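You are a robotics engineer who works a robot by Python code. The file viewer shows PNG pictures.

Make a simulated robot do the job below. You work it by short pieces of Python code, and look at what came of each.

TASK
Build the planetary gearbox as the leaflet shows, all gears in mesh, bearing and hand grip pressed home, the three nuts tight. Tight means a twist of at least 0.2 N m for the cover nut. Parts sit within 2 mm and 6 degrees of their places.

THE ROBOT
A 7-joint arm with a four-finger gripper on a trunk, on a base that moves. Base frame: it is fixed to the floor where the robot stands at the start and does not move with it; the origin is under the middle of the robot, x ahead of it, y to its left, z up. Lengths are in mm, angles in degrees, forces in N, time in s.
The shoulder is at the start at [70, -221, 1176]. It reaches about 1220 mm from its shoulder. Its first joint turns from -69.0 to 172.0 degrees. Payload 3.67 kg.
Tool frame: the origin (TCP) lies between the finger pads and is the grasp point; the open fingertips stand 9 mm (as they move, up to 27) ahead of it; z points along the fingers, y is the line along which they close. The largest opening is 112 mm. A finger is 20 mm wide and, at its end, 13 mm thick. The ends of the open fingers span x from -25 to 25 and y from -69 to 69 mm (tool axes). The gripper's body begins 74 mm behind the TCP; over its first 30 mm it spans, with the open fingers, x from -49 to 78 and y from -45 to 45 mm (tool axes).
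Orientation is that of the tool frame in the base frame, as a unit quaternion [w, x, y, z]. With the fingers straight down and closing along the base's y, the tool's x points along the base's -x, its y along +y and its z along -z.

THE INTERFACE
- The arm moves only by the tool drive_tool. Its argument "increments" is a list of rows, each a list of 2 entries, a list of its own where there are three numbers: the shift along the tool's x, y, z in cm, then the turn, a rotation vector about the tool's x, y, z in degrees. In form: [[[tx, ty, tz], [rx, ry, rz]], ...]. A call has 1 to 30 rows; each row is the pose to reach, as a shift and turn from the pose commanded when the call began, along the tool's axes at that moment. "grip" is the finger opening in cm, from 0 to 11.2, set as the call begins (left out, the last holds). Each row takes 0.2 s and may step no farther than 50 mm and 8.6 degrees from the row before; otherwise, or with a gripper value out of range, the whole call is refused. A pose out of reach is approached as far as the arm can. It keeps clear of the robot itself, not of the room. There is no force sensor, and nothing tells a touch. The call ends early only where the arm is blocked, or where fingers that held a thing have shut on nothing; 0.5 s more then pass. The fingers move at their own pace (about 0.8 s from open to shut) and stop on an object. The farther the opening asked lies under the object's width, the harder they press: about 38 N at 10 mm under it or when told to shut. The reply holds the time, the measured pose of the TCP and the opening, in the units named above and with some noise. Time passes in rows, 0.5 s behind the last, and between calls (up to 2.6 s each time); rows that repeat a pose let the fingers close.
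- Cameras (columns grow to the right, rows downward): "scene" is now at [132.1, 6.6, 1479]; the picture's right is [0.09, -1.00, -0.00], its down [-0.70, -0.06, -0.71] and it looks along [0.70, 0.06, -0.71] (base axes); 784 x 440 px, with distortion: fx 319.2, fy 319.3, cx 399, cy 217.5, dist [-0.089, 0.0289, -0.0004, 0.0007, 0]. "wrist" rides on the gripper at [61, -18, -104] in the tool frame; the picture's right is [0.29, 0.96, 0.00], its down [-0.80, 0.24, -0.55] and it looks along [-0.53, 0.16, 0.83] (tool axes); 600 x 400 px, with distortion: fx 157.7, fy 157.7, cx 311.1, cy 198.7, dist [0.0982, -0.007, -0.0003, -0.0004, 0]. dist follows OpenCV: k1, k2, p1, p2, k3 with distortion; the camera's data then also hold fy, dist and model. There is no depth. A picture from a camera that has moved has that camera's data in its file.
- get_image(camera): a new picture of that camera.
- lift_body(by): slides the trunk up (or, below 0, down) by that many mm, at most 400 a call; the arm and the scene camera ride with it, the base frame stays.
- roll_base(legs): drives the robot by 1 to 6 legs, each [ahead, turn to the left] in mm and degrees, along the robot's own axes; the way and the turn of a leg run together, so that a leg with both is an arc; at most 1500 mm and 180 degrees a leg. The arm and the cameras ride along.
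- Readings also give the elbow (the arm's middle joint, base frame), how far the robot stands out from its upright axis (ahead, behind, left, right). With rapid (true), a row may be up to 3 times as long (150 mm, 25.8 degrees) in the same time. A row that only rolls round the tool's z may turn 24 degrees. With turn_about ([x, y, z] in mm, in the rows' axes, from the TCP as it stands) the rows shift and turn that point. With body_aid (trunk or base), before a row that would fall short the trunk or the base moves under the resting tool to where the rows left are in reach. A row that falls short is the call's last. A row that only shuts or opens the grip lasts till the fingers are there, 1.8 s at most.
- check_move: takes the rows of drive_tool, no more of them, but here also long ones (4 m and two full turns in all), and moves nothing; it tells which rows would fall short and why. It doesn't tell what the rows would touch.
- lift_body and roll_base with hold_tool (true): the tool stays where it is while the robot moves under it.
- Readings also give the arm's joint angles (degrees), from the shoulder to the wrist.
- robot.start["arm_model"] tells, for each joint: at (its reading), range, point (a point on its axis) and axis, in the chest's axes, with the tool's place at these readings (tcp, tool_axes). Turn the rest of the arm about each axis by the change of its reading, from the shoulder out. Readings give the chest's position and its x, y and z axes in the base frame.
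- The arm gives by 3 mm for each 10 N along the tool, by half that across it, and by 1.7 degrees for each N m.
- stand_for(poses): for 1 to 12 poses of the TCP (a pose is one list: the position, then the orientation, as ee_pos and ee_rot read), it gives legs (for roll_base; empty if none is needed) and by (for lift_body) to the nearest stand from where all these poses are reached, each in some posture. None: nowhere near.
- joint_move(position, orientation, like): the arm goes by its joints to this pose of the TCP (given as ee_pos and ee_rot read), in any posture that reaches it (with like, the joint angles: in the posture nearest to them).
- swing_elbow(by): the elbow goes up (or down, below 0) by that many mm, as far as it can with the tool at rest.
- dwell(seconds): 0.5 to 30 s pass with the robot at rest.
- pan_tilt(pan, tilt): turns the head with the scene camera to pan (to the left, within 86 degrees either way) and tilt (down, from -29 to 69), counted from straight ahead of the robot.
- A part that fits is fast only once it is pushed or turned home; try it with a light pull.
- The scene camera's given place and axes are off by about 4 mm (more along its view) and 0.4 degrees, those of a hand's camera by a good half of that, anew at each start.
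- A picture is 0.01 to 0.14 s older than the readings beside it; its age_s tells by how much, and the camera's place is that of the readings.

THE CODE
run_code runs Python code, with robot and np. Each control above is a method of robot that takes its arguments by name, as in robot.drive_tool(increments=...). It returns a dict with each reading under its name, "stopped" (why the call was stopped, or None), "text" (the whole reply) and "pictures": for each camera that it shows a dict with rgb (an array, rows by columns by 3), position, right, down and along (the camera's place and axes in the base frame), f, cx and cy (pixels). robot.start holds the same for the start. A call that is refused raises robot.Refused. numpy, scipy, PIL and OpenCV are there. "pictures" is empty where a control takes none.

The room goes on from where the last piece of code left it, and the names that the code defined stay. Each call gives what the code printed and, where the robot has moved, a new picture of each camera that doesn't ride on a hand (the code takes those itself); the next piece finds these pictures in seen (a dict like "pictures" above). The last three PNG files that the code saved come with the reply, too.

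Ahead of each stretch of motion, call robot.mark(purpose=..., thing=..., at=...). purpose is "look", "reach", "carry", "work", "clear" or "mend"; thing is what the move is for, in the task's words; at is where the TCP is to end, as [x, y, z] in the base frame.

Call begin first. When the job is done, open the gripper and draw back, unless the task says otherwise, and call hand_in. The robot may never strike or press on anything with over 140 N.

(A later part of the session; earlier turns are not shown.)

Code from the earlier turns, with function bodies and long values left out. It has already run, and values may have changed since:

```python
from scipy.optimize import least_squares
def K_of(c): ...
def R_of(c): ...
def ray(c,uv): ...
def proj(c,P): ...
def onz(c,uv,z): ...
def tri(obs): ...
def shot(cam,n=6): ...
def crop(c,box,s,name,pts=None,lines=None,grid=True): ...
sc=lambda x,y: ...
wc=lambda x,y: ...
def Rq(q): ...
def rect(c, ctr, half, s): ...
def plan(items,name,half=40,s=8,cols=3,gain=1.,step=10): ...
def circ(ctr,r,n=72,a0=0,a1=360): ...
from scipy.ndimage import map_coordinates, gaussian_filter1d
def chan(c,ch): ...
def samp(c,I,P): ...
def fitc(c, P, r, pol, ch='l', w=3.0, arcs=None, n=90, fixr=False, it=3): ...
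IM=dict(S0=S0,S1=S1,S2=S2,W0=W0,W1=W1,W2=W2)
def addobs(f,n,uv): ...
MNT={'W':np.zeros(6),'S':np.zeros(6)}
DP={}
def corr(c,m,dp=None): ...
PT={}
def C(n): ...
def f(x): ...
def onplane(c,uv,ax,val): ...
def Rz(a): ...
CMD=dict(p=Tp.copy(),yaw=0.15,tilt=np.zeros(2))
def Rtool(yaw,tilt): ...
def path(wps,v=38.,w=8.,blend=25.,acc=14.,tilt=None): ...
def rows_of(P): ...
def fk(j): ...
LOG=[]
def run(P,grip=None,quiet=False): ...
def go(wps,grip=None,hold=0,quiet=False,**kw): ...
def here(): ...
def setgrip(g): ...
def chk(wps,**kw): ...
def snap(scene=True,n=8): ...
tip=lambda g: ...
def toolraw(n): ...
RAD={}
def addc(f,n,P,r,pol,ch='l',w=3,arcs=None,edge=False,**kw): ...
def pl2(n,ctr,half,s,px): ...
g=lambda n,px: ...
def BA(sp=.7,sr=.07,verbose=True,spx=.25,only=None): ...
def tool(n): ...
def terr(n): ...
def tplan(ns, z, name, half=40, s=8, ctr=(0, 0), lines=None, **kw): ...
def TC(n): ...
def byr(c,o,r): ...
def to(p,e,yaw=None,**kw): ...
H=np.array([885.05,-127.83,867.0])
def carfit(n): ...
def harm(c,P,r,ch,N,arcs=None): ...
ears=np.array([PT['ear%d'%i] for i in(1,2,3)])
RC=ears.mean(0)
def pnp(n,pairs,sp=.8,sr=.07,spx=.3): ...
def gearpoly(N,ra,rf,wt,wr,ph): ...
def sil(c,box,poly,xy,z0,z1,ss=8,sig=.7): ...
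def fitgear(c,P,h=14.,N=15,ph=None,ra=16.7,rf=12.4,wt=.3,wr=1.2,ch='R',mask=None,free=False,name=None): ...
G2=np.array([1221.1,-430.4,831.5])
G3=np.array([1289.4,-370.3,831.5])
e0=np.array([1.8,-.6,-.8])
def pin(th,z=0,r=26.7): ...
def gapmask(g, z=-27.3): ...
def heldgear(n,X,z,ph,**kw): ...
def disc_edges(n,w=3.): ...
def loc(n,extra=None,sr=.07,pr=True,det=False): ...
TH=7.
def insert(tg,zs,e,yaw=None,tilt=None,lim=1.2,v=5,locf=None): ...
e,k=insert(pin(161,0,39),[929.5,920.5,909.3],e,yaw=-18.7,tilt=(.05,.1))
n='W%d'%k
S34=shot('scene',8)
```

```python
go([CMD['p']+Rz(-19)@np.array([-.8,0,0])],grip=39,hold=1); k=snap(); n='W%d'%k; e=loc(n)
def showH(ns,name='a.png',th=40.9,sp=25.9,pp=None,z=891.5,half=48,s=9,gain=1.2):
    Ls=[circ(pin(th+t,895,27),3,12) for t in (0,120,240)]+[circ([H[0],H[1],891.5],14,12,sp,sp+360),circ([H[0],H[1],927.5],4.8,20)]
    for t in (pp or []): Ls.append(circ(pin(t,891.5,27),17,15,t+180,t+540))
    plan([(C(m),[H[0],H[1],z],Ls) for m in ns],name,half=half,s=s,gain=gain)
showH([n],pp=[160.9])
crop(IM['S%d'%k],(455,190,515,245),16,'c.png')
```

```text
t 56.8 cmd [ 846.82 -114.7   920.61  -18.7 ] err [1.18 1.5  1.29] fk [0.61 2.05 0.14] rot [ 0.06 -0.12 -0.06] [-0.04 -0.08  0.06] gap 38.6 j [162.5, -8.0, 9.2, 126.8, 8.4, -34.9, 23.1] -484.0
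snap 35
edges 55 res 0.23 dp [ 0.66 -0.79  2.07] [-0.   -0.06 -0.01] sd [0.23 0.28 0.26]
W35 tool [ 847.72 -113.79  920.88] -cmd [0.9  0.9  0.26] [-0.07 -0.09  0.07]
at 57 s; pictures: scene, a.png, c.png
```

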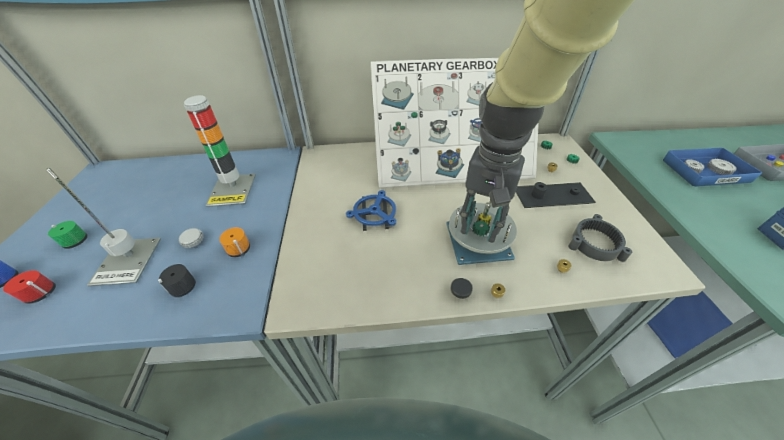

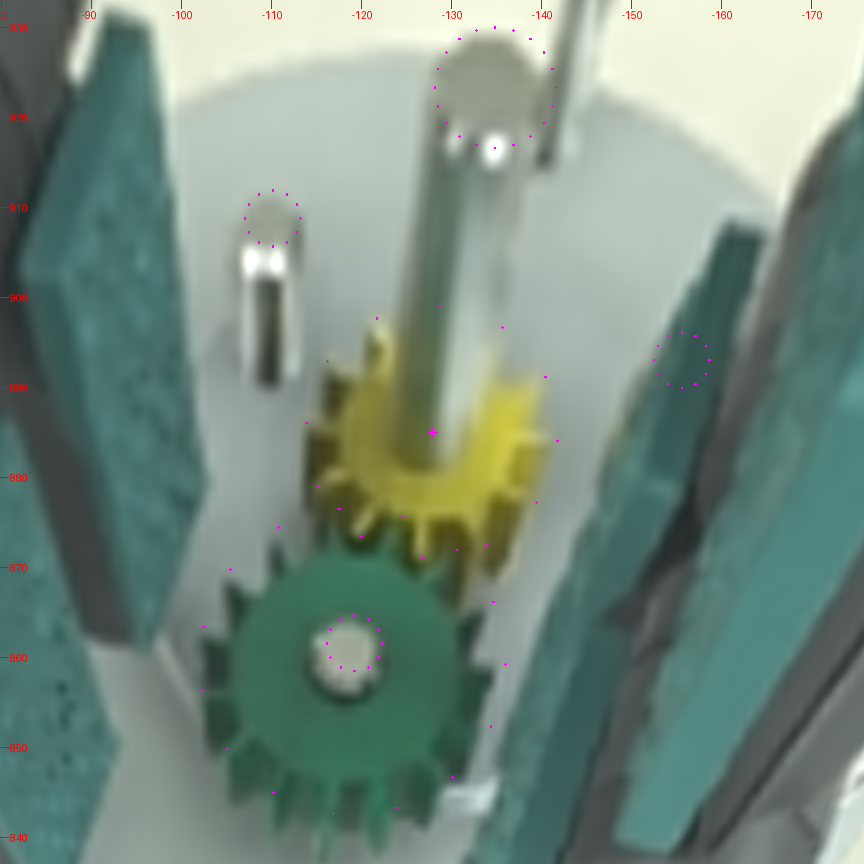

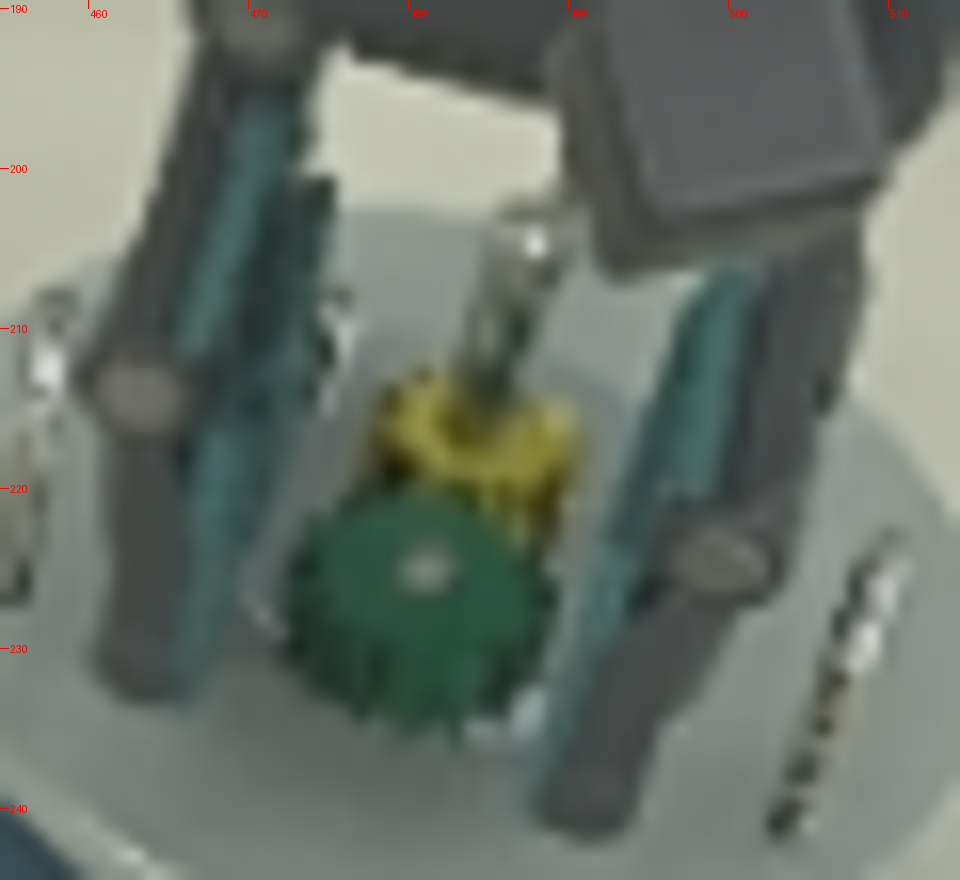

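```python
y=-33.2; T=G2+Rz(y)@[12,0,0]-e0; p=CMD['p'].copy()
robot.mark(purpose='reach',thing='second planet gear',at=[T[0],T[1],851])
wp=[(p[0],p[1],992),(1080,-345,975,-28),(T[0],T[1],930,y),(T[0],T[1],868,y)]
chk(wp,blend=30,acc=11)
go(wp,grip=48,blend=30,acc=11,tilt=(.1,.2)); k=snap(); n='W%d'%k; e=terr(n)
crop(IM[n],(0,0,600,400),2,'a.png')
g=fitgear(C(n),G2,ph=2.8,ra=16.5,rf=12.7,wr=.6); print(g); o=fitc(C(n),G2,3.8,1,'l',2.5); print(o['P'],o['r'])
print(tri([(C(n),o['uv']),(C('W15'),proj(C('W15'),[1221.79,-430.76,831.5]))]))
for m,X,z in [('W29',11,-35),('W30',12,-18.5),('W31',12,-18.5),(n,-12,-35)]:
    c=TC(m); o=fitc(c,[X,0,z],4,1,'G',2.5); o2=fitc(c,o['P'],12.4,-1,'green',1.5); print(m,o['P'],o['r'],o2['P'],o2['r'],o2['rms'])
```

```text
every row is in reach
t 61.0 cmd [1229.34 -436.37  868.    -33.2 ] err [-0.14  0.67  0.7 ] fk [-0.19  0.58 -0.06] rot [ 0.08 -0.01  0.06] [-0.05 -0.01 -0.  ] gap 48.0 j [122.9, 10.8, -9.4, 60.3, 2.4, -62.2, 18.1] -484.0
snap 36
W36 tool [1229.13 -437.43  868.54] -cmd [-0.21 -1.06  0.54] [-0.15  0.01  0.1 ]
(array([1220.56, -431.07,    2.91]), 7.4)
[1220.45 -431.06  831.5 ] 4.14744115311385
(array([1220.32, -430.58,  832.49]), [array([0.5 , 0.12]), array([-0.42, -0.41])])
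W29 [ 10.99  -0.56 -35.  ] 4.11520395657283 [ 10.84  -0.64 -35.  ] 12.726359348742307 0.20522854256380274
W30 [ 11.98   0.33 -18.5 ] 4.072150721978808 [ 12.01   0.39 -18.5 ] 12.720002905187235 0.16526761206251273
W31 [ 12.07   0.03 -18.5 ] 4.036531207121422 [ 11.98   0.01 -18.5 ] 12.603396113972012 0.12784608448111356
W36 [-11.52   0.44 -35.  ] 4.0738100495418825 [-11.59   0.42 -35.  ] 12.644417882156269 0.19704156274416817
at 61 s; pictures: scene, a.png
```

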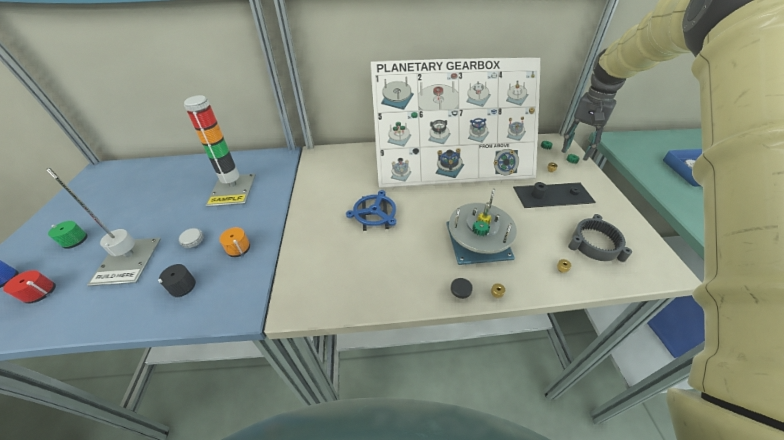

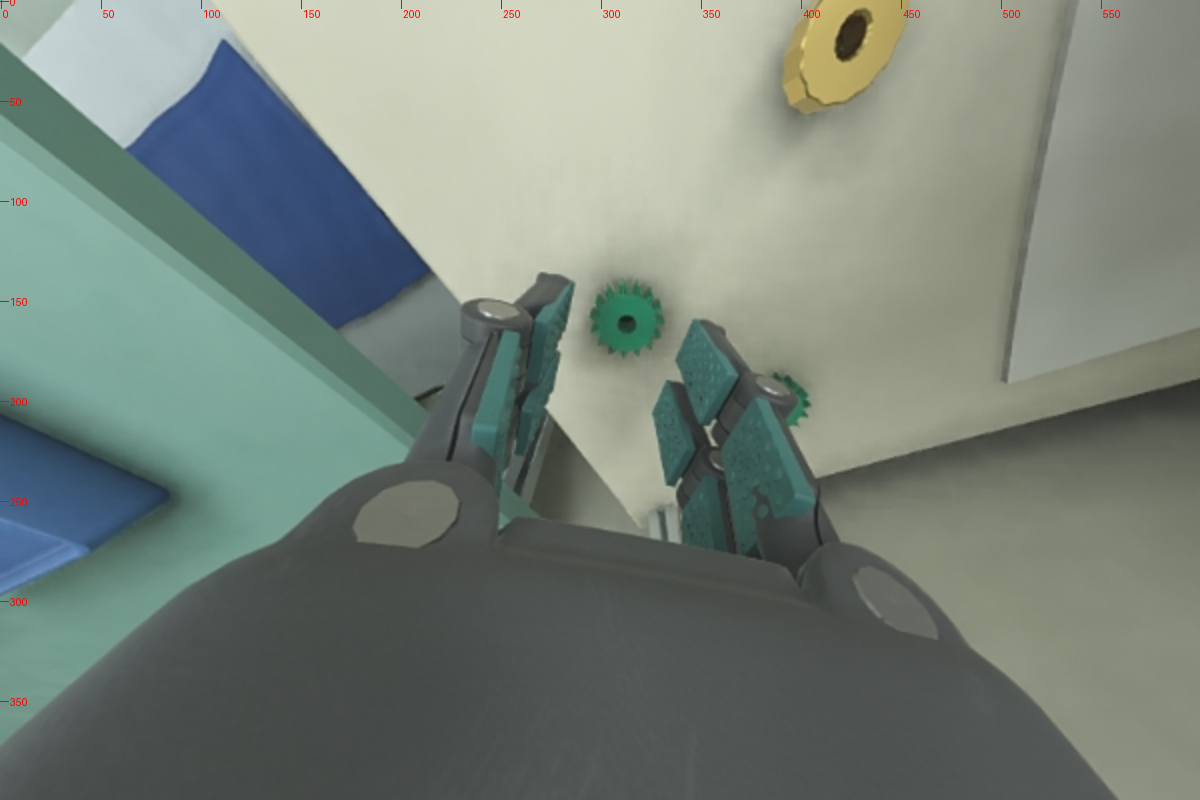

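```python
print('leaflet rear',onz(C(n),wc(1006,381),817.3)); N3=onz(C(n),wc(852,35),836.8); print('nut3',N3)
go([CMD['p']+Rz(y)@np.array([1,.6,-18])],v=10,acc=7,grip=44)
setgrip(25); k=snap(False); nb='W%d'%k; terr(nb); heldgear(nb,-12,-19,12)
robot.mark(purpose='carry',thing='second planet gear',at=list(pin(280.9,910,39)))
T=pin(280.9,0,39)-e0; p=CMD['p'].copy()
go([(p[0],p[1],935),(1080,-345,985,-50),(T[0],T[1],995,-79.1),(T[0],T[1],955,-79.1)],blend=35,acc=10); k=snap(); n='W%d'%k; e=loc(n)
heldgear(n,-12,-19,12)
showH([n],pp=[160.9],z=895,half=60,s=8)
tplan([nb,n],-19,'b.png',half=25,s=10,ctr=(-12,0),step=5)
```

```text
leaflet rear [1310.85 -261.03  817.3 ]
nut3 [1162.02 -352.89  836.8 ]
t 62.1 cmd [1230.51 -436.42  850.    -33.2 ] err [0.19 0.32 0.6 ] fk [1.17 1.98 1.1 ] rot [ 0.08 -0.01  0.06] [-0.05 -0.15  0.02] gap 44.4 j [121.7, 10.8, -9.2, 60.1, 2.6, -61.1, 18.1] -484.0
t 62.6 cmd [1230.51 -436.42  850.    -33.2 ] err [0.79 0.52 0.9 ] fk [0.5  0.9  0.14] rot [0.11 0.1  0.06] [ 0.03  0.05 -0.07] gap 33.3 j [121.6, 10.9, -9.2, 60.0, 2.6, -61.3, 18.1] -484.0
snap 37
W37 tool [1232.02 -435.91  850.26] -cmd [1.51 0.51 0.26] [-0.09  0.07  0.11]
W37 hole [-12.66   0.26 -19.  ] 4.14 gear (array([-12.19,   0.39,  12.34]), 7.2)
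t 66.9 cmd [ 890.62 -165.53  955.    -79.1 ] err [0.78 1.43 0.7 ] fk [1.06 2.15 1.62] rot [-0.04  0.05  0.22] [-0.17  0.15  0.17] gap 33.3 j [162.1, -10.7, -0.1, 120.8, 15.2, -42.4, 70.9] -484.0
snap 38
edges 112 res 0.10 dp [1.35 0.09 1.78] [-0.   -0.04  0.  ] sd [0.25 0.25 0.14]
W38 tool [ 893.03 -165.07  955.39] -cmd [2.41 0.46 0.39] [-0.2   0.37  0.28]
W38 hole [-12.25   0.34 -19.  ] 3.83 gear (array([-12.81,   0.18,  11.97]), 13.2)
at 67 s; pictures: scene, a.png, b.png
```

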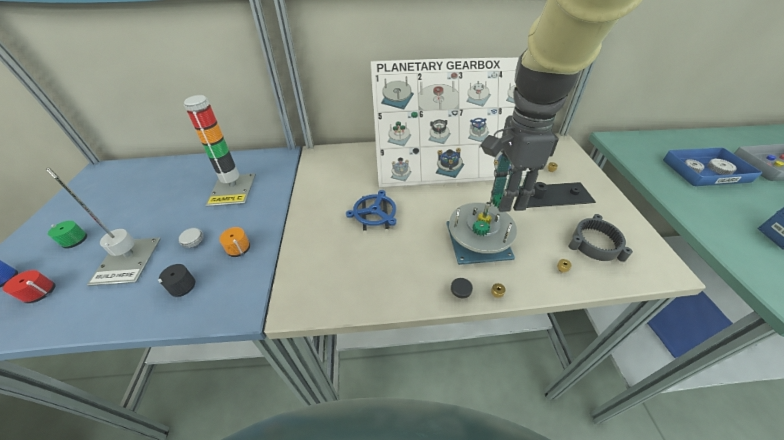

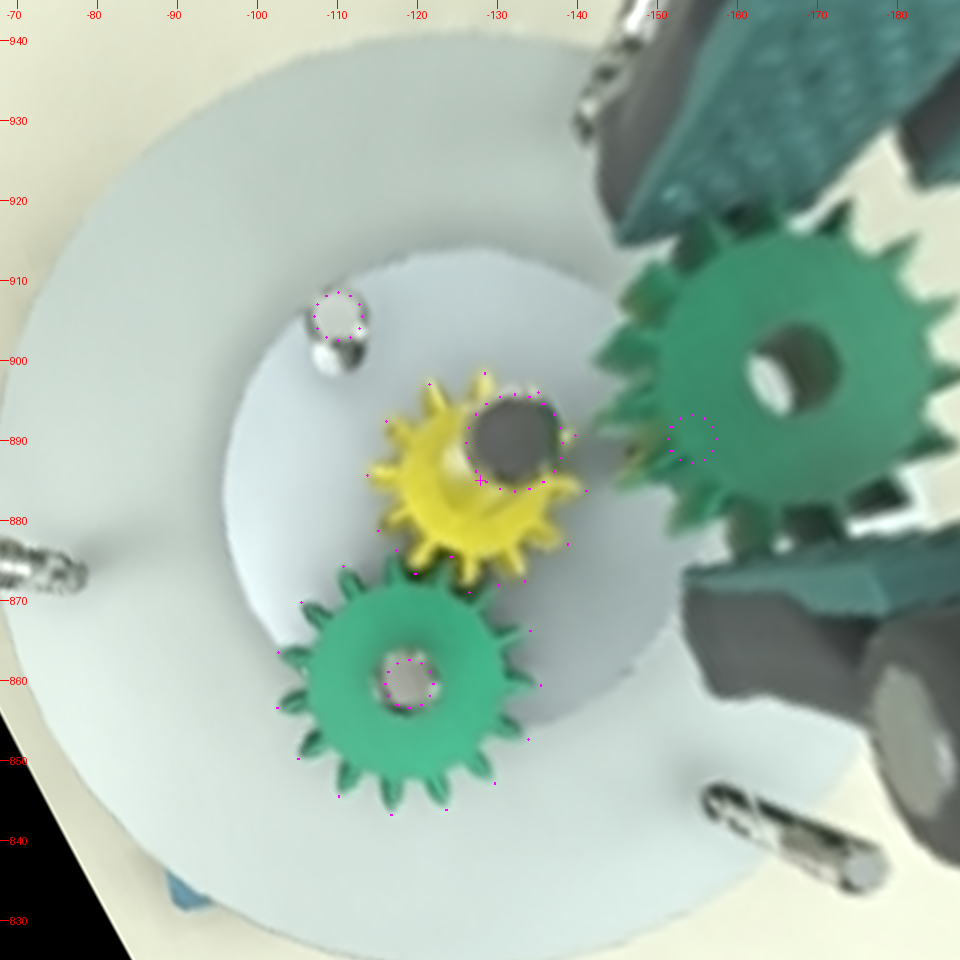

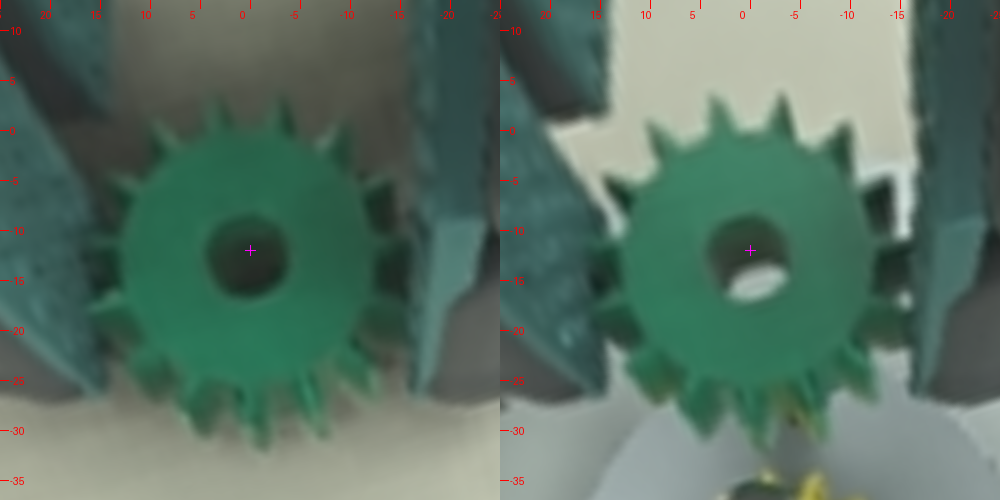

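```python
tg=pin(280.8,0,27)-Rz(-79.1)@[-12.6,.2,0]
e,k=insert(tg,[930,923.5,917,910],e-[.4,0,0],yaw=-79.4,tilt=(.25,0),lim=1.0); n='W%d'%k
heldgear(n,-12,-19,12)
showH([n],pp=[160.9,280.9],z=891.5,half=55,s=8)
```

```text
t 68.0 cmd [ 890.29 -167.22  929.61  -79.4 ] err [-0.19  0.92 -0.21] fk [0.63 2.39 0.54] rot [-0.16 -0.07 -0.05] [-0.2  -0.09 -0.02] gap 33.3 j [160.0, -10.5, 0.0, 122.0, 16.0, -38.7, 70.6] -484.0
snap 39
edges 106 res 0.09 dp [ 1.31 -0.68 -0.03] [-0.01 -0.03  0.  ] sd [0.23 0.23 0.11]
W39 tool [ 892.6  -166.81  928.95] -cmd [ 2.31  0.41 -0.66] [-0.15 -0.06  0.1 ]
t 69.3 cmd [ 889.99 -167.17  924.16  -79.4 ] err [ 1.51  1.07 -0.86] fk [ 0.92  1.63 -0.62] rot [-0.16 -0.07 -0.05] [-0.19 -0.09 -0.06] gap 33.3 j [159.4, -10.4, 0.0, 122.2, 16.1, -37.9, 70.5] -484.0
snap 40
edges 103 res 0.10 dp [ 1.73 -0.37  0.14] [-0.01 -0.04  0.  ] sd [0.22 0.23 0.1 ]
W40 tool [ 892.33 -167.49  922.97] -cmd [ 2.34 -0.32 -1.18] [-0.14  0.02  0.05]
t 70.2 cmd [ 889.96 -166.44  918.18  -79.4 ] err [ 0.34 -0.96 -0.78] fk [ 0.9   1.24 -0.53] rot [-0.15 -0.23 -0.05] [-0.23 -0.17  0.01] gap 33.3 j [158.9, -10.4, 0.1, 122.4, 16.2, -37.1, 70.4] -484.0
snap 41
edges 99 res 0.08 dp [ 2.57 -0.71 -0.24] [-0.01 -0.05  0.  ] sd [0.22 0.23 0.1 ]
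W41 tool [ 891.92 -167.1   916.92] -cmd [ 1.96 -0.66 -1.26] [-0.2  -0.14  0.13]
t 71.2 cmd [ 890.33 -166.1   911.26  -79.4 ] err [-0.43  1.2  -0.36] fk [0.94 0.54 0.26] rot [-0.16 -0.07 -0.05] [-0.29 -0.18  0.02] gap 33.3 j [158.3, -10.4, 0.1, 122.5, 16.3, -36.4, 70.3] -484.0
snap 42
edges 96 res 0.08 dp [ 1.55 -0.19  0.94] [-0.   -0.03  0.  ] sd [0.21 0.22 0.1 ]
W42 tool [ 892.3  -166.77  910.19] -cmd [ 1.97 -0.67 -1.07] [-0.17  0.03  0.04]
W42 hole [-11.96   0.35 -19.  ] 4.22 gear (array([-13.09,   0.46,  10.62]), 17.9)
at 71 s; pictures: scene, a.png
```

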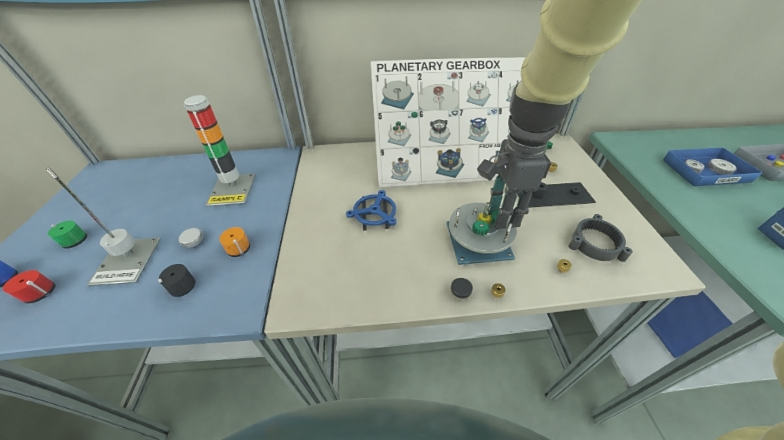

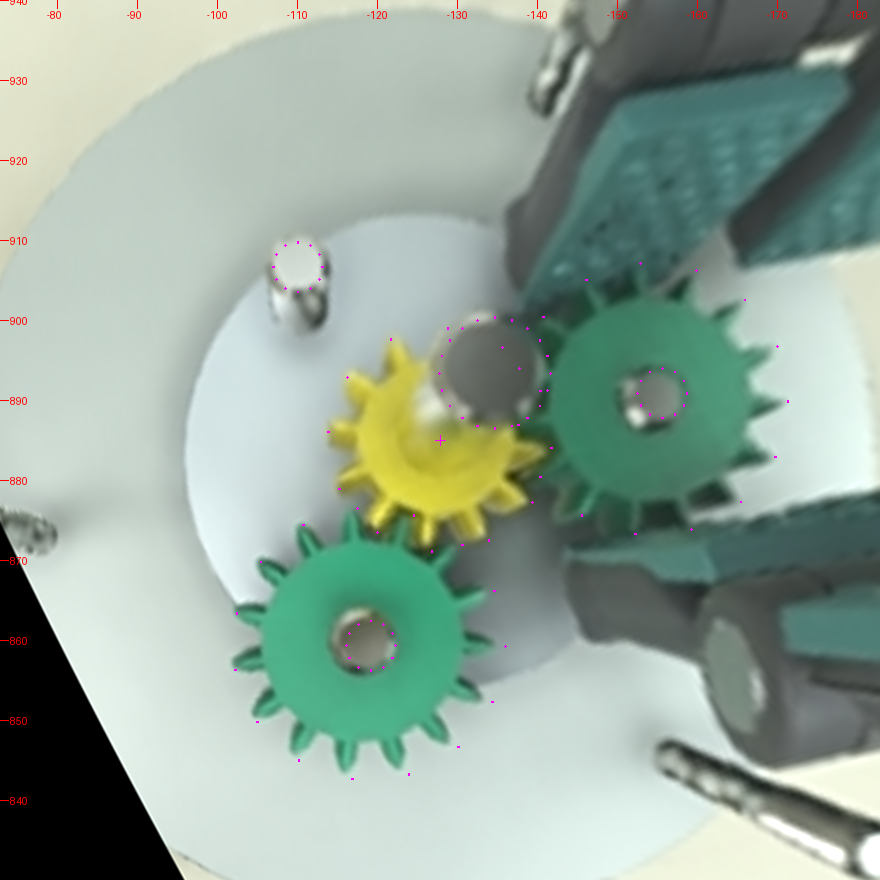

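```python
nv=np.array([np.cos(np.radians(10.9)),np.sin(np.radians(10.9)),0]); lv=np.array([-nv[1],nv[0],0])
def onpl(c,uv,nrm,val): d=ray(c,uv); return c['position']+d*(val-c['position']@nrm)/(d@nrm)
LF=onz(C('W15'),(265,187),817.3); LR=np.array([1310.85,-261.03,817.3]); print(LF,LF@nv,LF@lv,LR@nv,LR@lv)
LA=onpl(C('S4'),(540.2,57),nv,(LF+LR)@nv/2); print('apex',LA,LA@lv)
print('sign',onpl(C('S0'),(540,24),nv,1255),'elbow at g2',IM['W37']['r']['elbow'])
robot.mark(purpose='clear',thing='second planet gear',at=list(pin(280.9,965,39)))
setgrip(39)
y=28.6; T=G3+Rz(y)@[12,0,0]-[.8,-.3,0]; p=CMD['p'].copy()
robot.mark(purpose='reach',thing='third planet gear',at=[T[0],T[1],851])
go([(p[0],p[1],990),(1080,-400,975,-10),(1215,-392,915,y)],blend=35,acc=10,tilt=(.15,.15)); k=snap(); n='W%d'%k; e=terr(n); print(LOG[-1]['elbow'])
chk([(T[0],T[1],890,y),(T[0],T[1],850,y)])
crop(IM[n],(0,0,600,400),2,'a.png')
crop(IM['S%d'%k],(500,20,660,200),6,'c.png')
```

```text
[1124.   -298.86  817.3 ] 1047.2114680190055 -506.01650769998196 1237.8409950544817 -504.1964442184517
apex [1212.49 -254.32 1100.26] -479.01164645648674
sign [1348.29 -364.69 1218.63] elbow at g2 [809.7, -325.7, 1272.0]
t 71.7 cmd [ 890.33 -166.1   911.26  -79.4 ] err [-0.33  1.   -0.66] fk [ 0.73  0.54 -0.68] rot [-0.   -0.06 -0.05] [-0.29 -0.08  0.02] gap 38.9 j [158.2, -10.4, 0.1, 122.5, 16.3, -36.4, 70.3] -484.0
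t 76.7 cmd [1215.  -392.   915.    28.6] err [ 0.1 -0.4  0.8] fk [ 0.1   0.2  -0.39] rot [ 0.21 -0.18 -0.11] [ 0.17 -0.1  -0.09] gap 38.9 j [127.6, 21.2, 13.3, 65.2, -25.5, -65.5, -25.8] -484.0
snap 43
W43 tool [1216.06 -392.05  913.64] -cmd [ 1.06 -0.05 -1.36] [ 0.42 -0.26 -0.03]
[764.7, -400.8, 1306.5]
every row is in reach
at 77 s; pictures: scene, a.png, c.png
```

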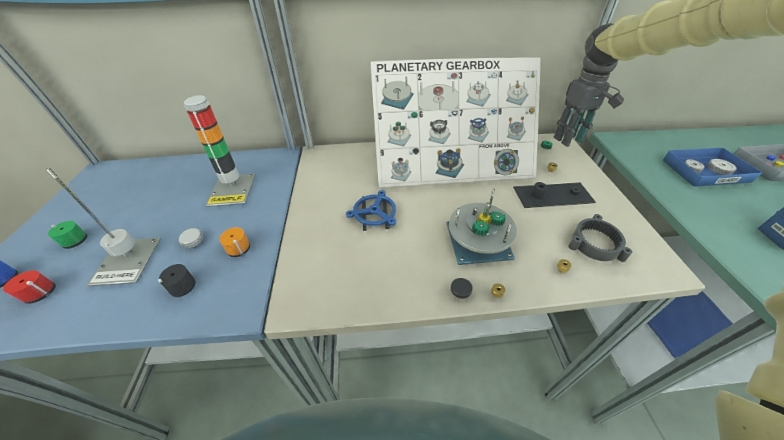

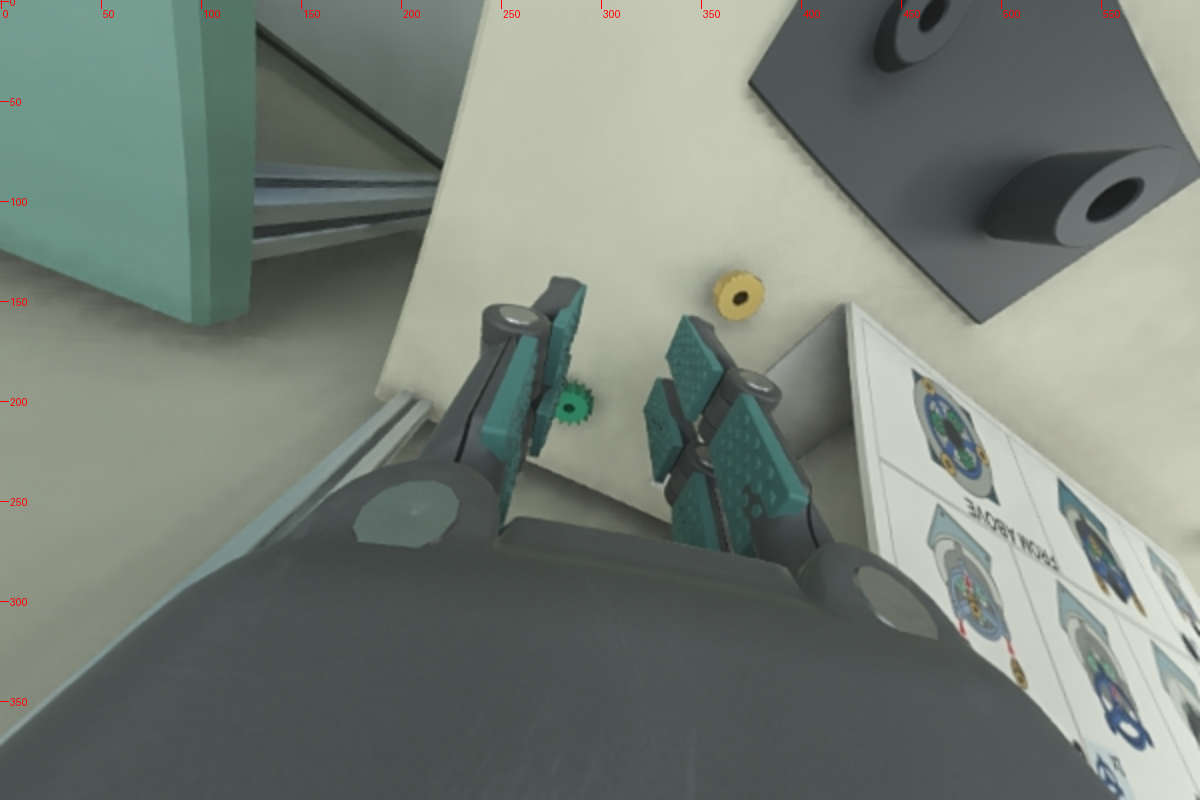

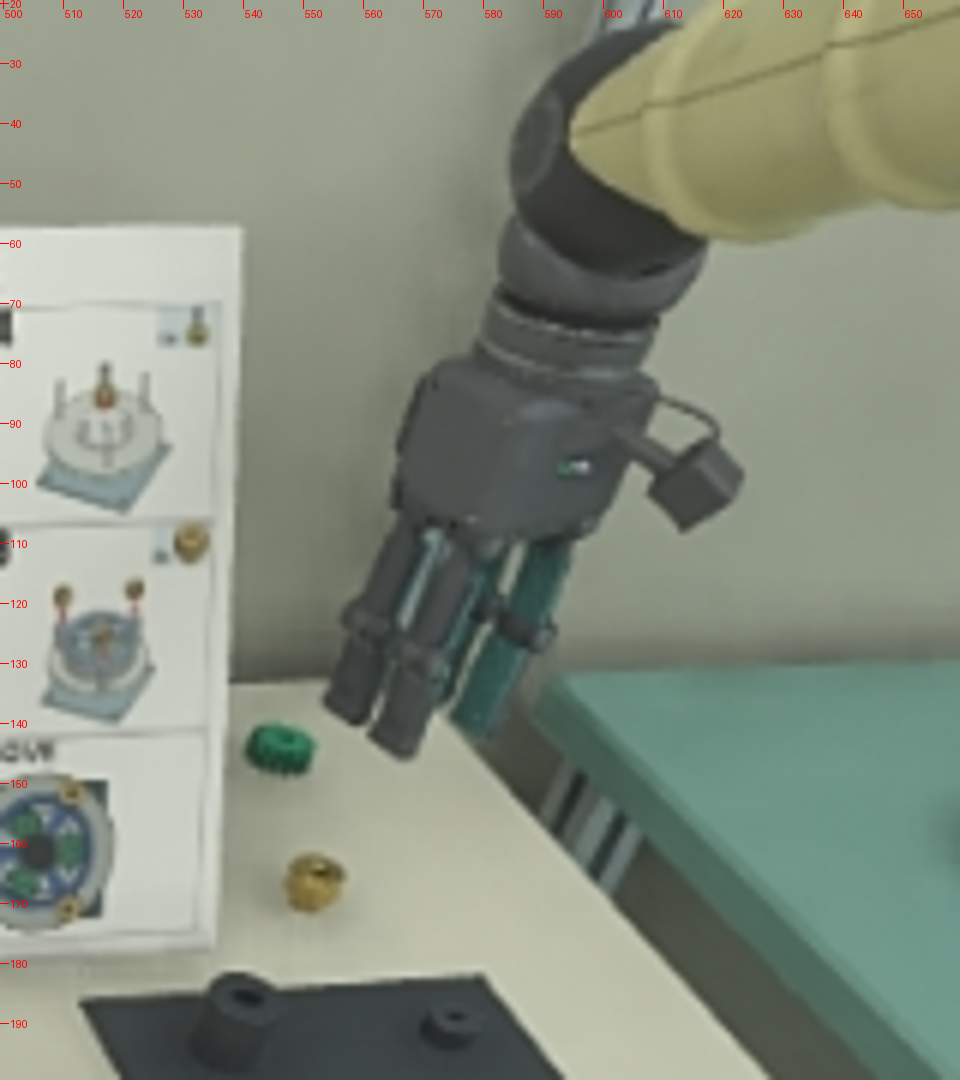

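```python
o=fitc(C(n),N3,3.3,1,'l',2.5); print('nut3',o['P'],o['r']); addobs('n3',n,o['uv'])
go([(T[0],T[1],888,y),(T[0],T[1],867,y)],grip=48,blend=15,acc=10,tilt=(0,.25)); k=snap(); n='W%d'%k; e=terr(n)
g=fitgear(TC(n),[-12,0,-35],ph=12,ra=16.5,rf=12.7,wr=.6); print(g)
c=TC(n); o=fitc(c,np.r_[g[0][:2],-35],4,1,'G',2.5); o2=fitc(c,o['P'],12.4,-1,'green',1.5); print(o['P'],o['r'],o2['P'],o2['r'],o2['rms'])
crop(IM[n],(190,60,430,280),4,'a.png')
```

```text
nut3 [1163.12 -351.74  836.8 ] 3.8169624041050962
t 78.5 cmd [1299.14 -364.26  867.     28.6 ] err [-0.14 -0.84 -0.4 ] fk [ 0.38  1.11 -0.17] rot [ 0.08 -0.11 -0.11] [ 0.01 -0.01 -0.15] gap 48.1 j [113.3, 15.4, 16.4, 43.3, -22.2, -72.4, -28.7] -484.0
snap 44
W44 tool [1300.47 -363.55  866.57] -cmd [ 1.33  0.71 -0.43] [-0.   -0.08 -0.07]
(array([-12.22,   0.71,  12.24]), 7.7)
[-12.88   0.76 -35.  ] 4.138761445154726 [-12.96   0.69 -35.  ] 12.755031486750296 0.06729790069643471
at 79 s; pictures: scene, a.png
```

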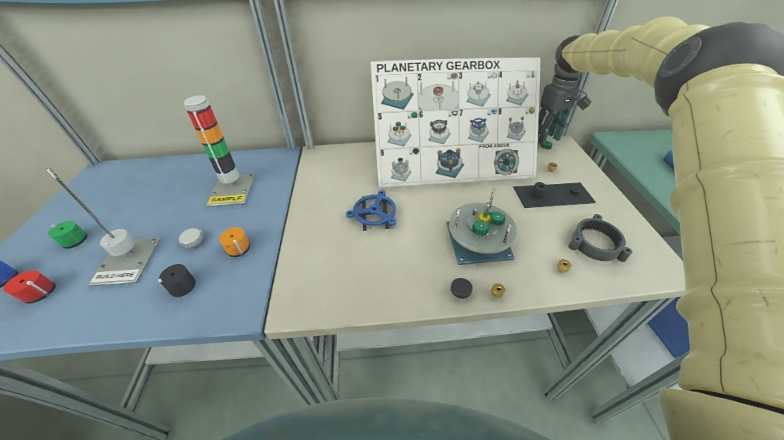

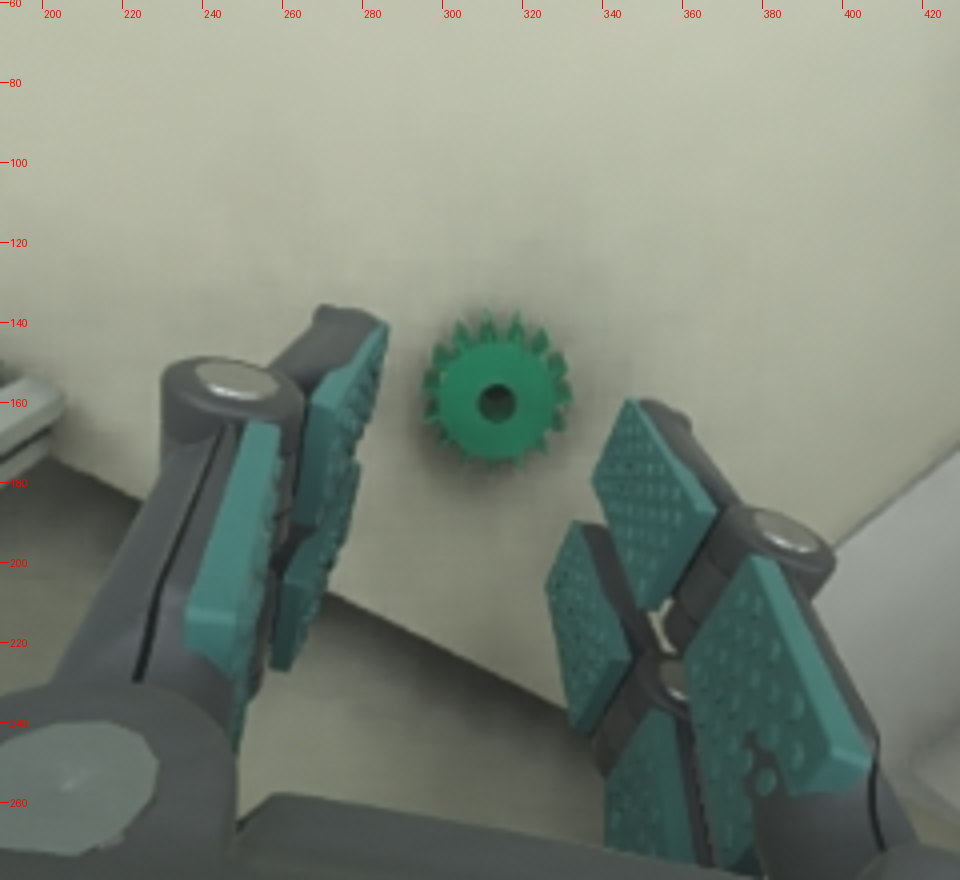

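```python
go([CMD['p']+Rz(y)@np.array([-.5,.6,-16.3])],v=10,acc=7,grip=44)
setgrip(25); k=snap(False); nb='W%d'%k; terr(nb); heldgear(nb,-12,-19,12)
robot.mark(purpose='carry',thing='third planet gear',at=list(pin(40.9,910,39)))
T=pin(40.9,0,39.4)-e0; p=CMD['p'].copy()
go([(p[0],p[1],888),(1215,-392,925),(1080,-350,985,34),(T[0],T[1],998,40.9),(T[0],T[1],950,40.9)],blend=35,acc=10,tilt=(.1,.2)); k=snap(); n='W%d'%k; e=loc(n)
heldgear(n,-12,-19,12); o2=fitc(TC(n),[-12.4,0,-19],12.4,-1,'green',1.5); print(o2['P'],o2['r'],o2['rms'])
showH([n],pp=[160.9,280.9],z=891.5,half=60,s=8)
tplan([nb,n],-19,'b.png',half=25,s=10,ctr=(-12,0),step=5)
```

```text
t 79.6 cmd [1298.41 -363.97  850.7    28.6 ] err [ 0.69  0.67 -0.9 ] fk [ 0.31  1.06 -0.25] rot [ 0.19 -0.08 -0.11] [ 0.12 -0.03 -0.2 ] gap 43.8 j [112.6, 15.5, 16.3, 43.9, -22.1, -71.1, -28.6] -484.0
t 80.1 cmd [1298.41 -363.97  850.7    28.6 ] err [0.79 0.77 0.3 ] fk [1.09 2.09 0.6 ] rot [ 0.19 -0.08 -0.11] [ 0.07 -0.12 -0.14] gap 33.1 j [112.6, 15.4, 16.3, 43.8, -22.1, -71.1, -28.6] -484.0
snap 45
W45 tool [1299.33 -363.59  849.12] -cmd [ 0.92  0.38 -1.58] [ 0.12 -0.02 -0.03]
W45 hole [-12.46   0.19 -19.  ] 4.13 gear (array([-11.6 ,  -0.11,  10.59]), 6.0)
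t 84.4 cmd [ 913.03 -101.43  950.     40.9 ] err [ 0.47  0.03 -0.2 ] fk [ 1.29  2.01 -0.03] rot [ 0.01 -0.16 -0.3 ] [ 0.07 -0.14 -0.27] gap 33.1 j [154.9, 9.2, 21.3, 116.8, -23.9, -44.8, -6.9] -484.0
snap 46
edges 111 res 0.09 dp [0.15 0.27 0.96] [ 0.02 -0.01 -0.  ] sd [0.25 0.25 0.14]
W46 tool [ 915.04 -101.94  949.81] -cmd [ 2.01 -0.51 -0.19] [ 0.26 -0.17 -0.07]
W46 hole [-11.69   0.56 -19.  ] 3.58 gear (array([-12.83,   0.12,  11.96]), 14.2)
[-12.65   0.09 -19.  ] 12.710916136892335 0.13704347187395705
at 84 s; pictures: scene, a.png, b.png
```

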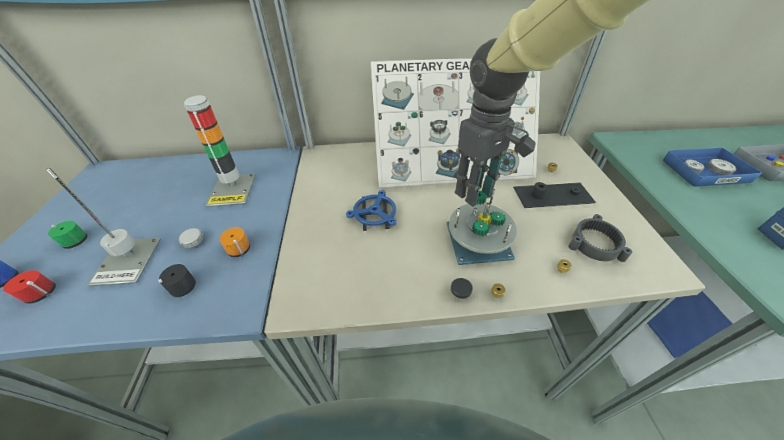

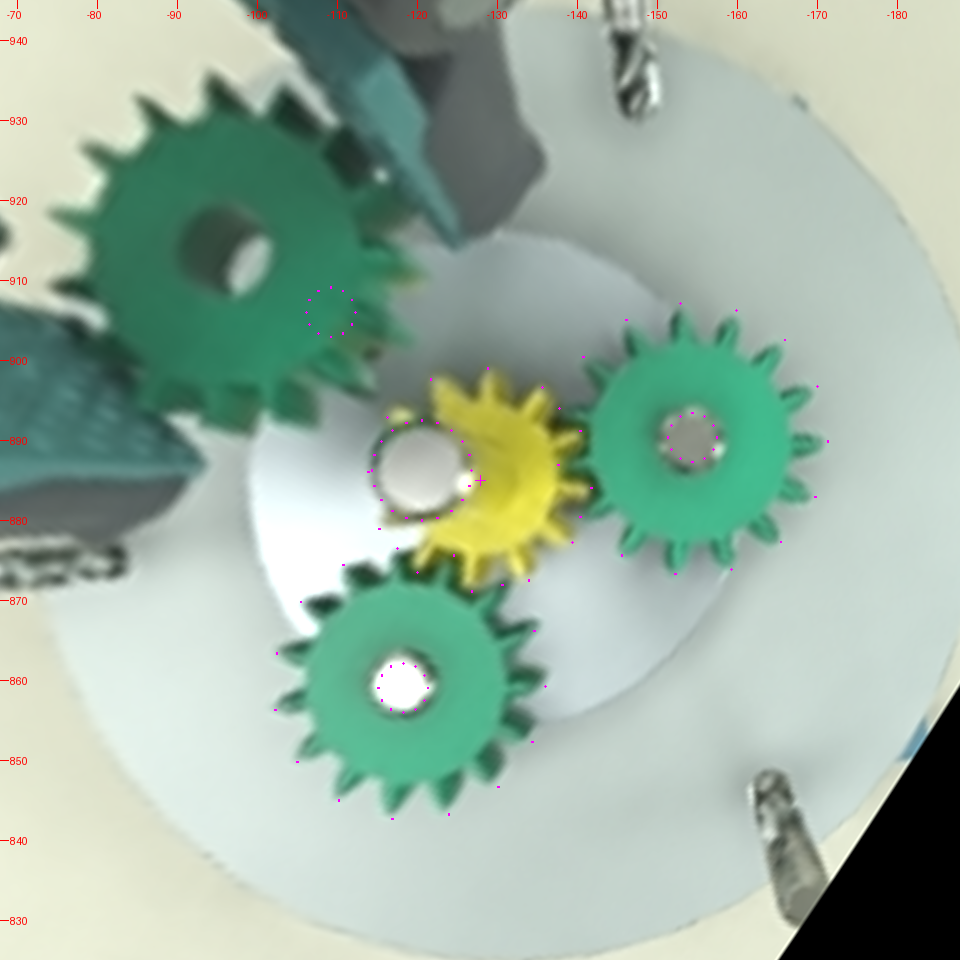

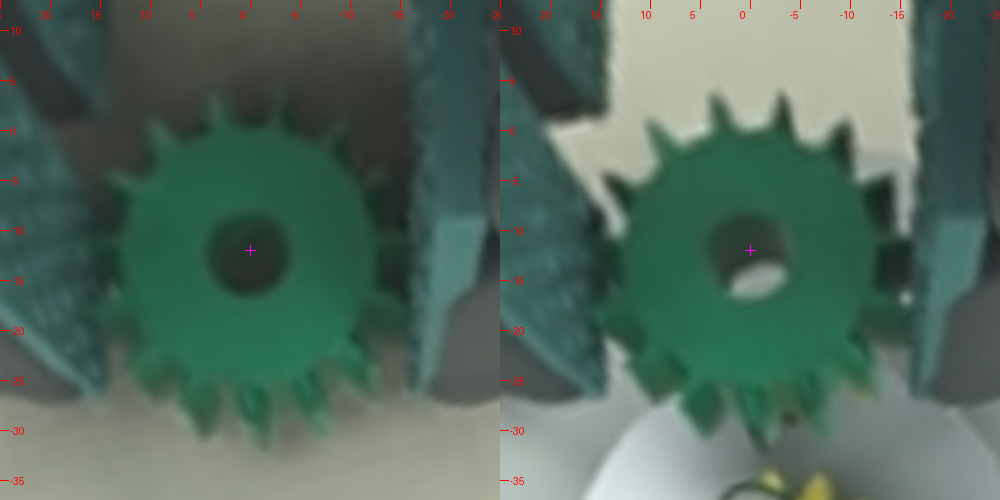

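```python
tg=pin(40.9,0,27)-Rz(40.9)@[-12.5,.15,0]
e,k=insert(tg,[930,922,910],e,yaw=40.9,tilt=(0,.3),lim=1.0); n='W%d'%k
showH([n],pp=[40.9,160.9,280.9],z=891.5,half=55,s=8)
```

```text
t 85.5 cmd [ 912.99 -101.58  930.19   40.9 ] err [ 0.01  0.28 -0.69] fk [ 0.97  1.79 -0.62] rot [ 0.07 -0.15 -0.3 ] [ 0.15 -0.29 -0.25] gap 33.1 j [153.5, 8.5, 20.7, 117.5, -24.4, -42.4, -6.6] -484.0
snap 47
edges 104 res 0.09 dp [ 0.47 -0.9  -0.23] [-0.01 -0.01 -0.  ] sd [0.23 0.23 0.11]
W47 tool [ 914.98 -102.12  929.38] -cmd [ 1.99 -0.54 -0.81] [ 0.17 -0.26 -0.14]
t 86.5 cmd [ 913.01 -101.54  922.81   40.9 ] err [ 1.19 -0.46 -0.21] fk [ 1.79  1.6  -0.48] rot [ 0.11 -0.26 -0.3 ] [ 0.19 -0.31 -0.26] gap 33.1 j [152.9, 8.3, 20.5, 117.6, -24.6, -41.6, -6.5] -484.0
snap 48
edges 104 res 0.09 dp [-0.03 -2.36  0.83] [-0.04 -0.01 -0.  ] sd [0.23 0.22 0.1 ]
W48 tool [ 915.66 -102.9   921.67] -cmd [ 2.65 -1.36 -1.13] [ 0.35 -0.04 -0.21]
t 87.6 cmd [ 912.35 -100.72  911.13   40.9 ] err [ 0.65  1.02 -0.23] fk [1.29 1.15 0.05] rot [ 0.11 -0.26 -0.3 ] [ 0.14 -0.28 -0.22] gap 33.1 j [152.0, 8.2, 20.5, 118.0, -25.5, -40.5, -5.7] -484.0
snap 49
edges 97 res 0.07 dp [ 1.39 -0.56  0.37] [-0.   -0.03 -0.  ] sd [0.22 0.22 0.1 ]
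W49 tool [ 914.49 -101.86  910.29] -cmd [ 2.14 -1.14 -0.85] [ 0.15 -0.12 -0.08]
at 88 s; pictures: scene, a.png
```

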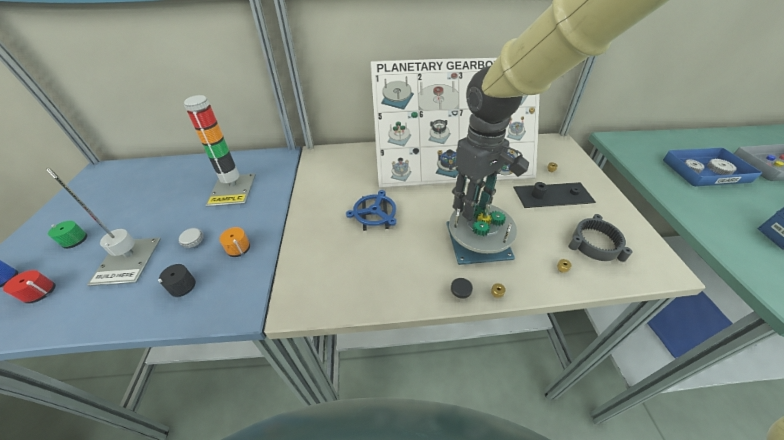

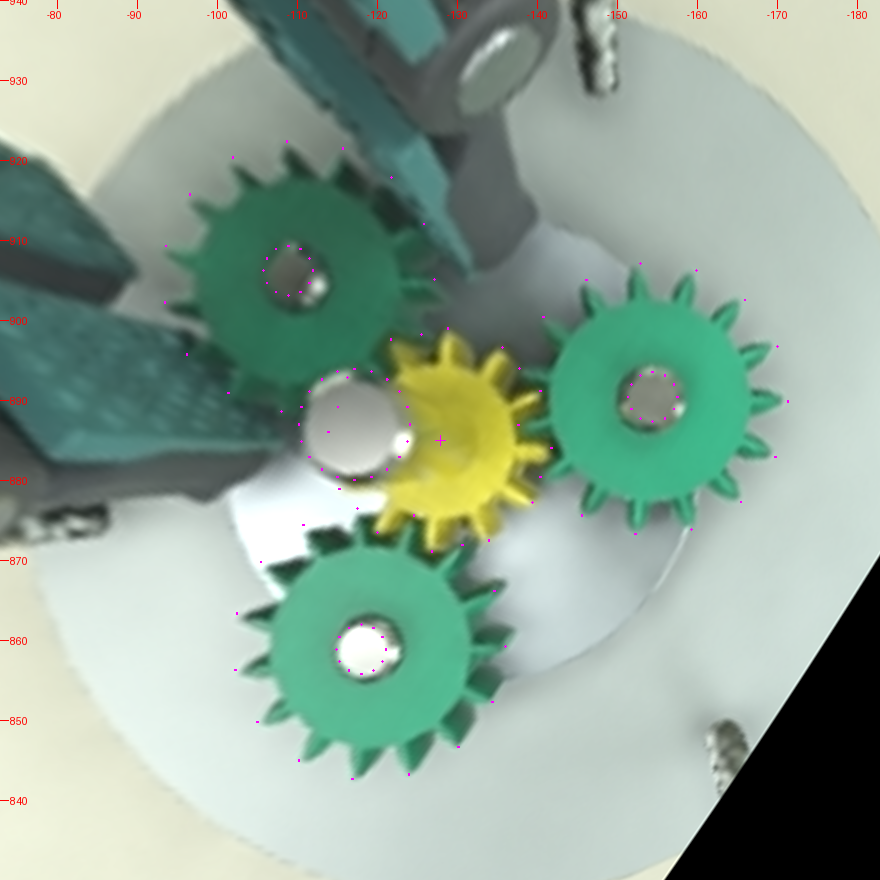

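```python
robot.mark(purpose='clear',thing='third planet gear',at=list(pin(40.9,972,39)))
setgrip(39); p=CMD['p'].copy()
go([(p[0],p[1],972)],v=25,acc=10); k=snap(); ng='W%d'%k; loc(ng)
y=-13.6; T=RC+Rz(y)@[14,0,0]-e0
robot.mark(purpose='reach',thing='ring gear',at=[T[0],T[1],840])
go([(915,-200,985,22),(T[0],T[1],950,y),(T[0],T[1],875,y)],grip=112,blend=40,acc=11,tilt=(.1,.2)); k=snap(); n='W%d'%k; e=terr(n)
showH([ng],pp=[40.9,160.9,280.9],z=891.5,half=55,s=8)
plan([(C(n),RC,[circ(RC,50)]+[circ(q,3.6,12) for q in ears])],'b.png',half=75,s=7,step=20)
```

```text
t 88.4 cmd [ 912.35 -100.72  911.13   40.9 ] err [-0.05  0.62  0.17] fk [ 0.83  1.62 -1.11] rot [ 0.21 -0.22 -0.3 ] [ 0.1  -0.14 -0.25] gap 39.1 j [151.9, 8.1, 20.5, 118.0, -25.4, -40.5, -5.7] -484.0
t 89.9 cmd [ 912.35 -100.72  972.     40.9 ] err [ 1.15  0.52 -0.3 ] fk [ 0.67  1.05 -0.06] rot [ 0.21 -0.22 -0.3 ] [ 0.08 -0.25 -0.27] gap 39.0 j [156.5, 9.9, 21.9, 116.2, -23.5, -47.3, -7.1] -484.0
snap 50
edges 131 res 0.10 dp [ 1.06 -0.79  0.55] [-0.01 -0.03 -0.  ] sd [0.27 0.27 0.12]
W50 tool [ 914.07 -101.61  971.85] -cmd [ 1.71 -0.89 -0.15] [ 0.24 -0.13 -0.17]
t 93.0 cmd [ 911.28 -391.18  875.    -13.6 ] err [ 0.82  1.18 -0.9 ] fk [ 0.58  1.12 -0.92] rot [ 0.05  0.13 -0.07] [ 0.04  0.   -0.08] gap 111.5 j [154.1, 17.1, -9.2, 117.1, -18.9, -35.8, 13.4] -484.0
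snap 51
W51 tool [ 912.91 -390.99  873.77] -cmd [ 1.63  0.19 -1.23] [-0.03  0.03  0.01]
at 93 s; pictures: scene, a.png, b.png
```

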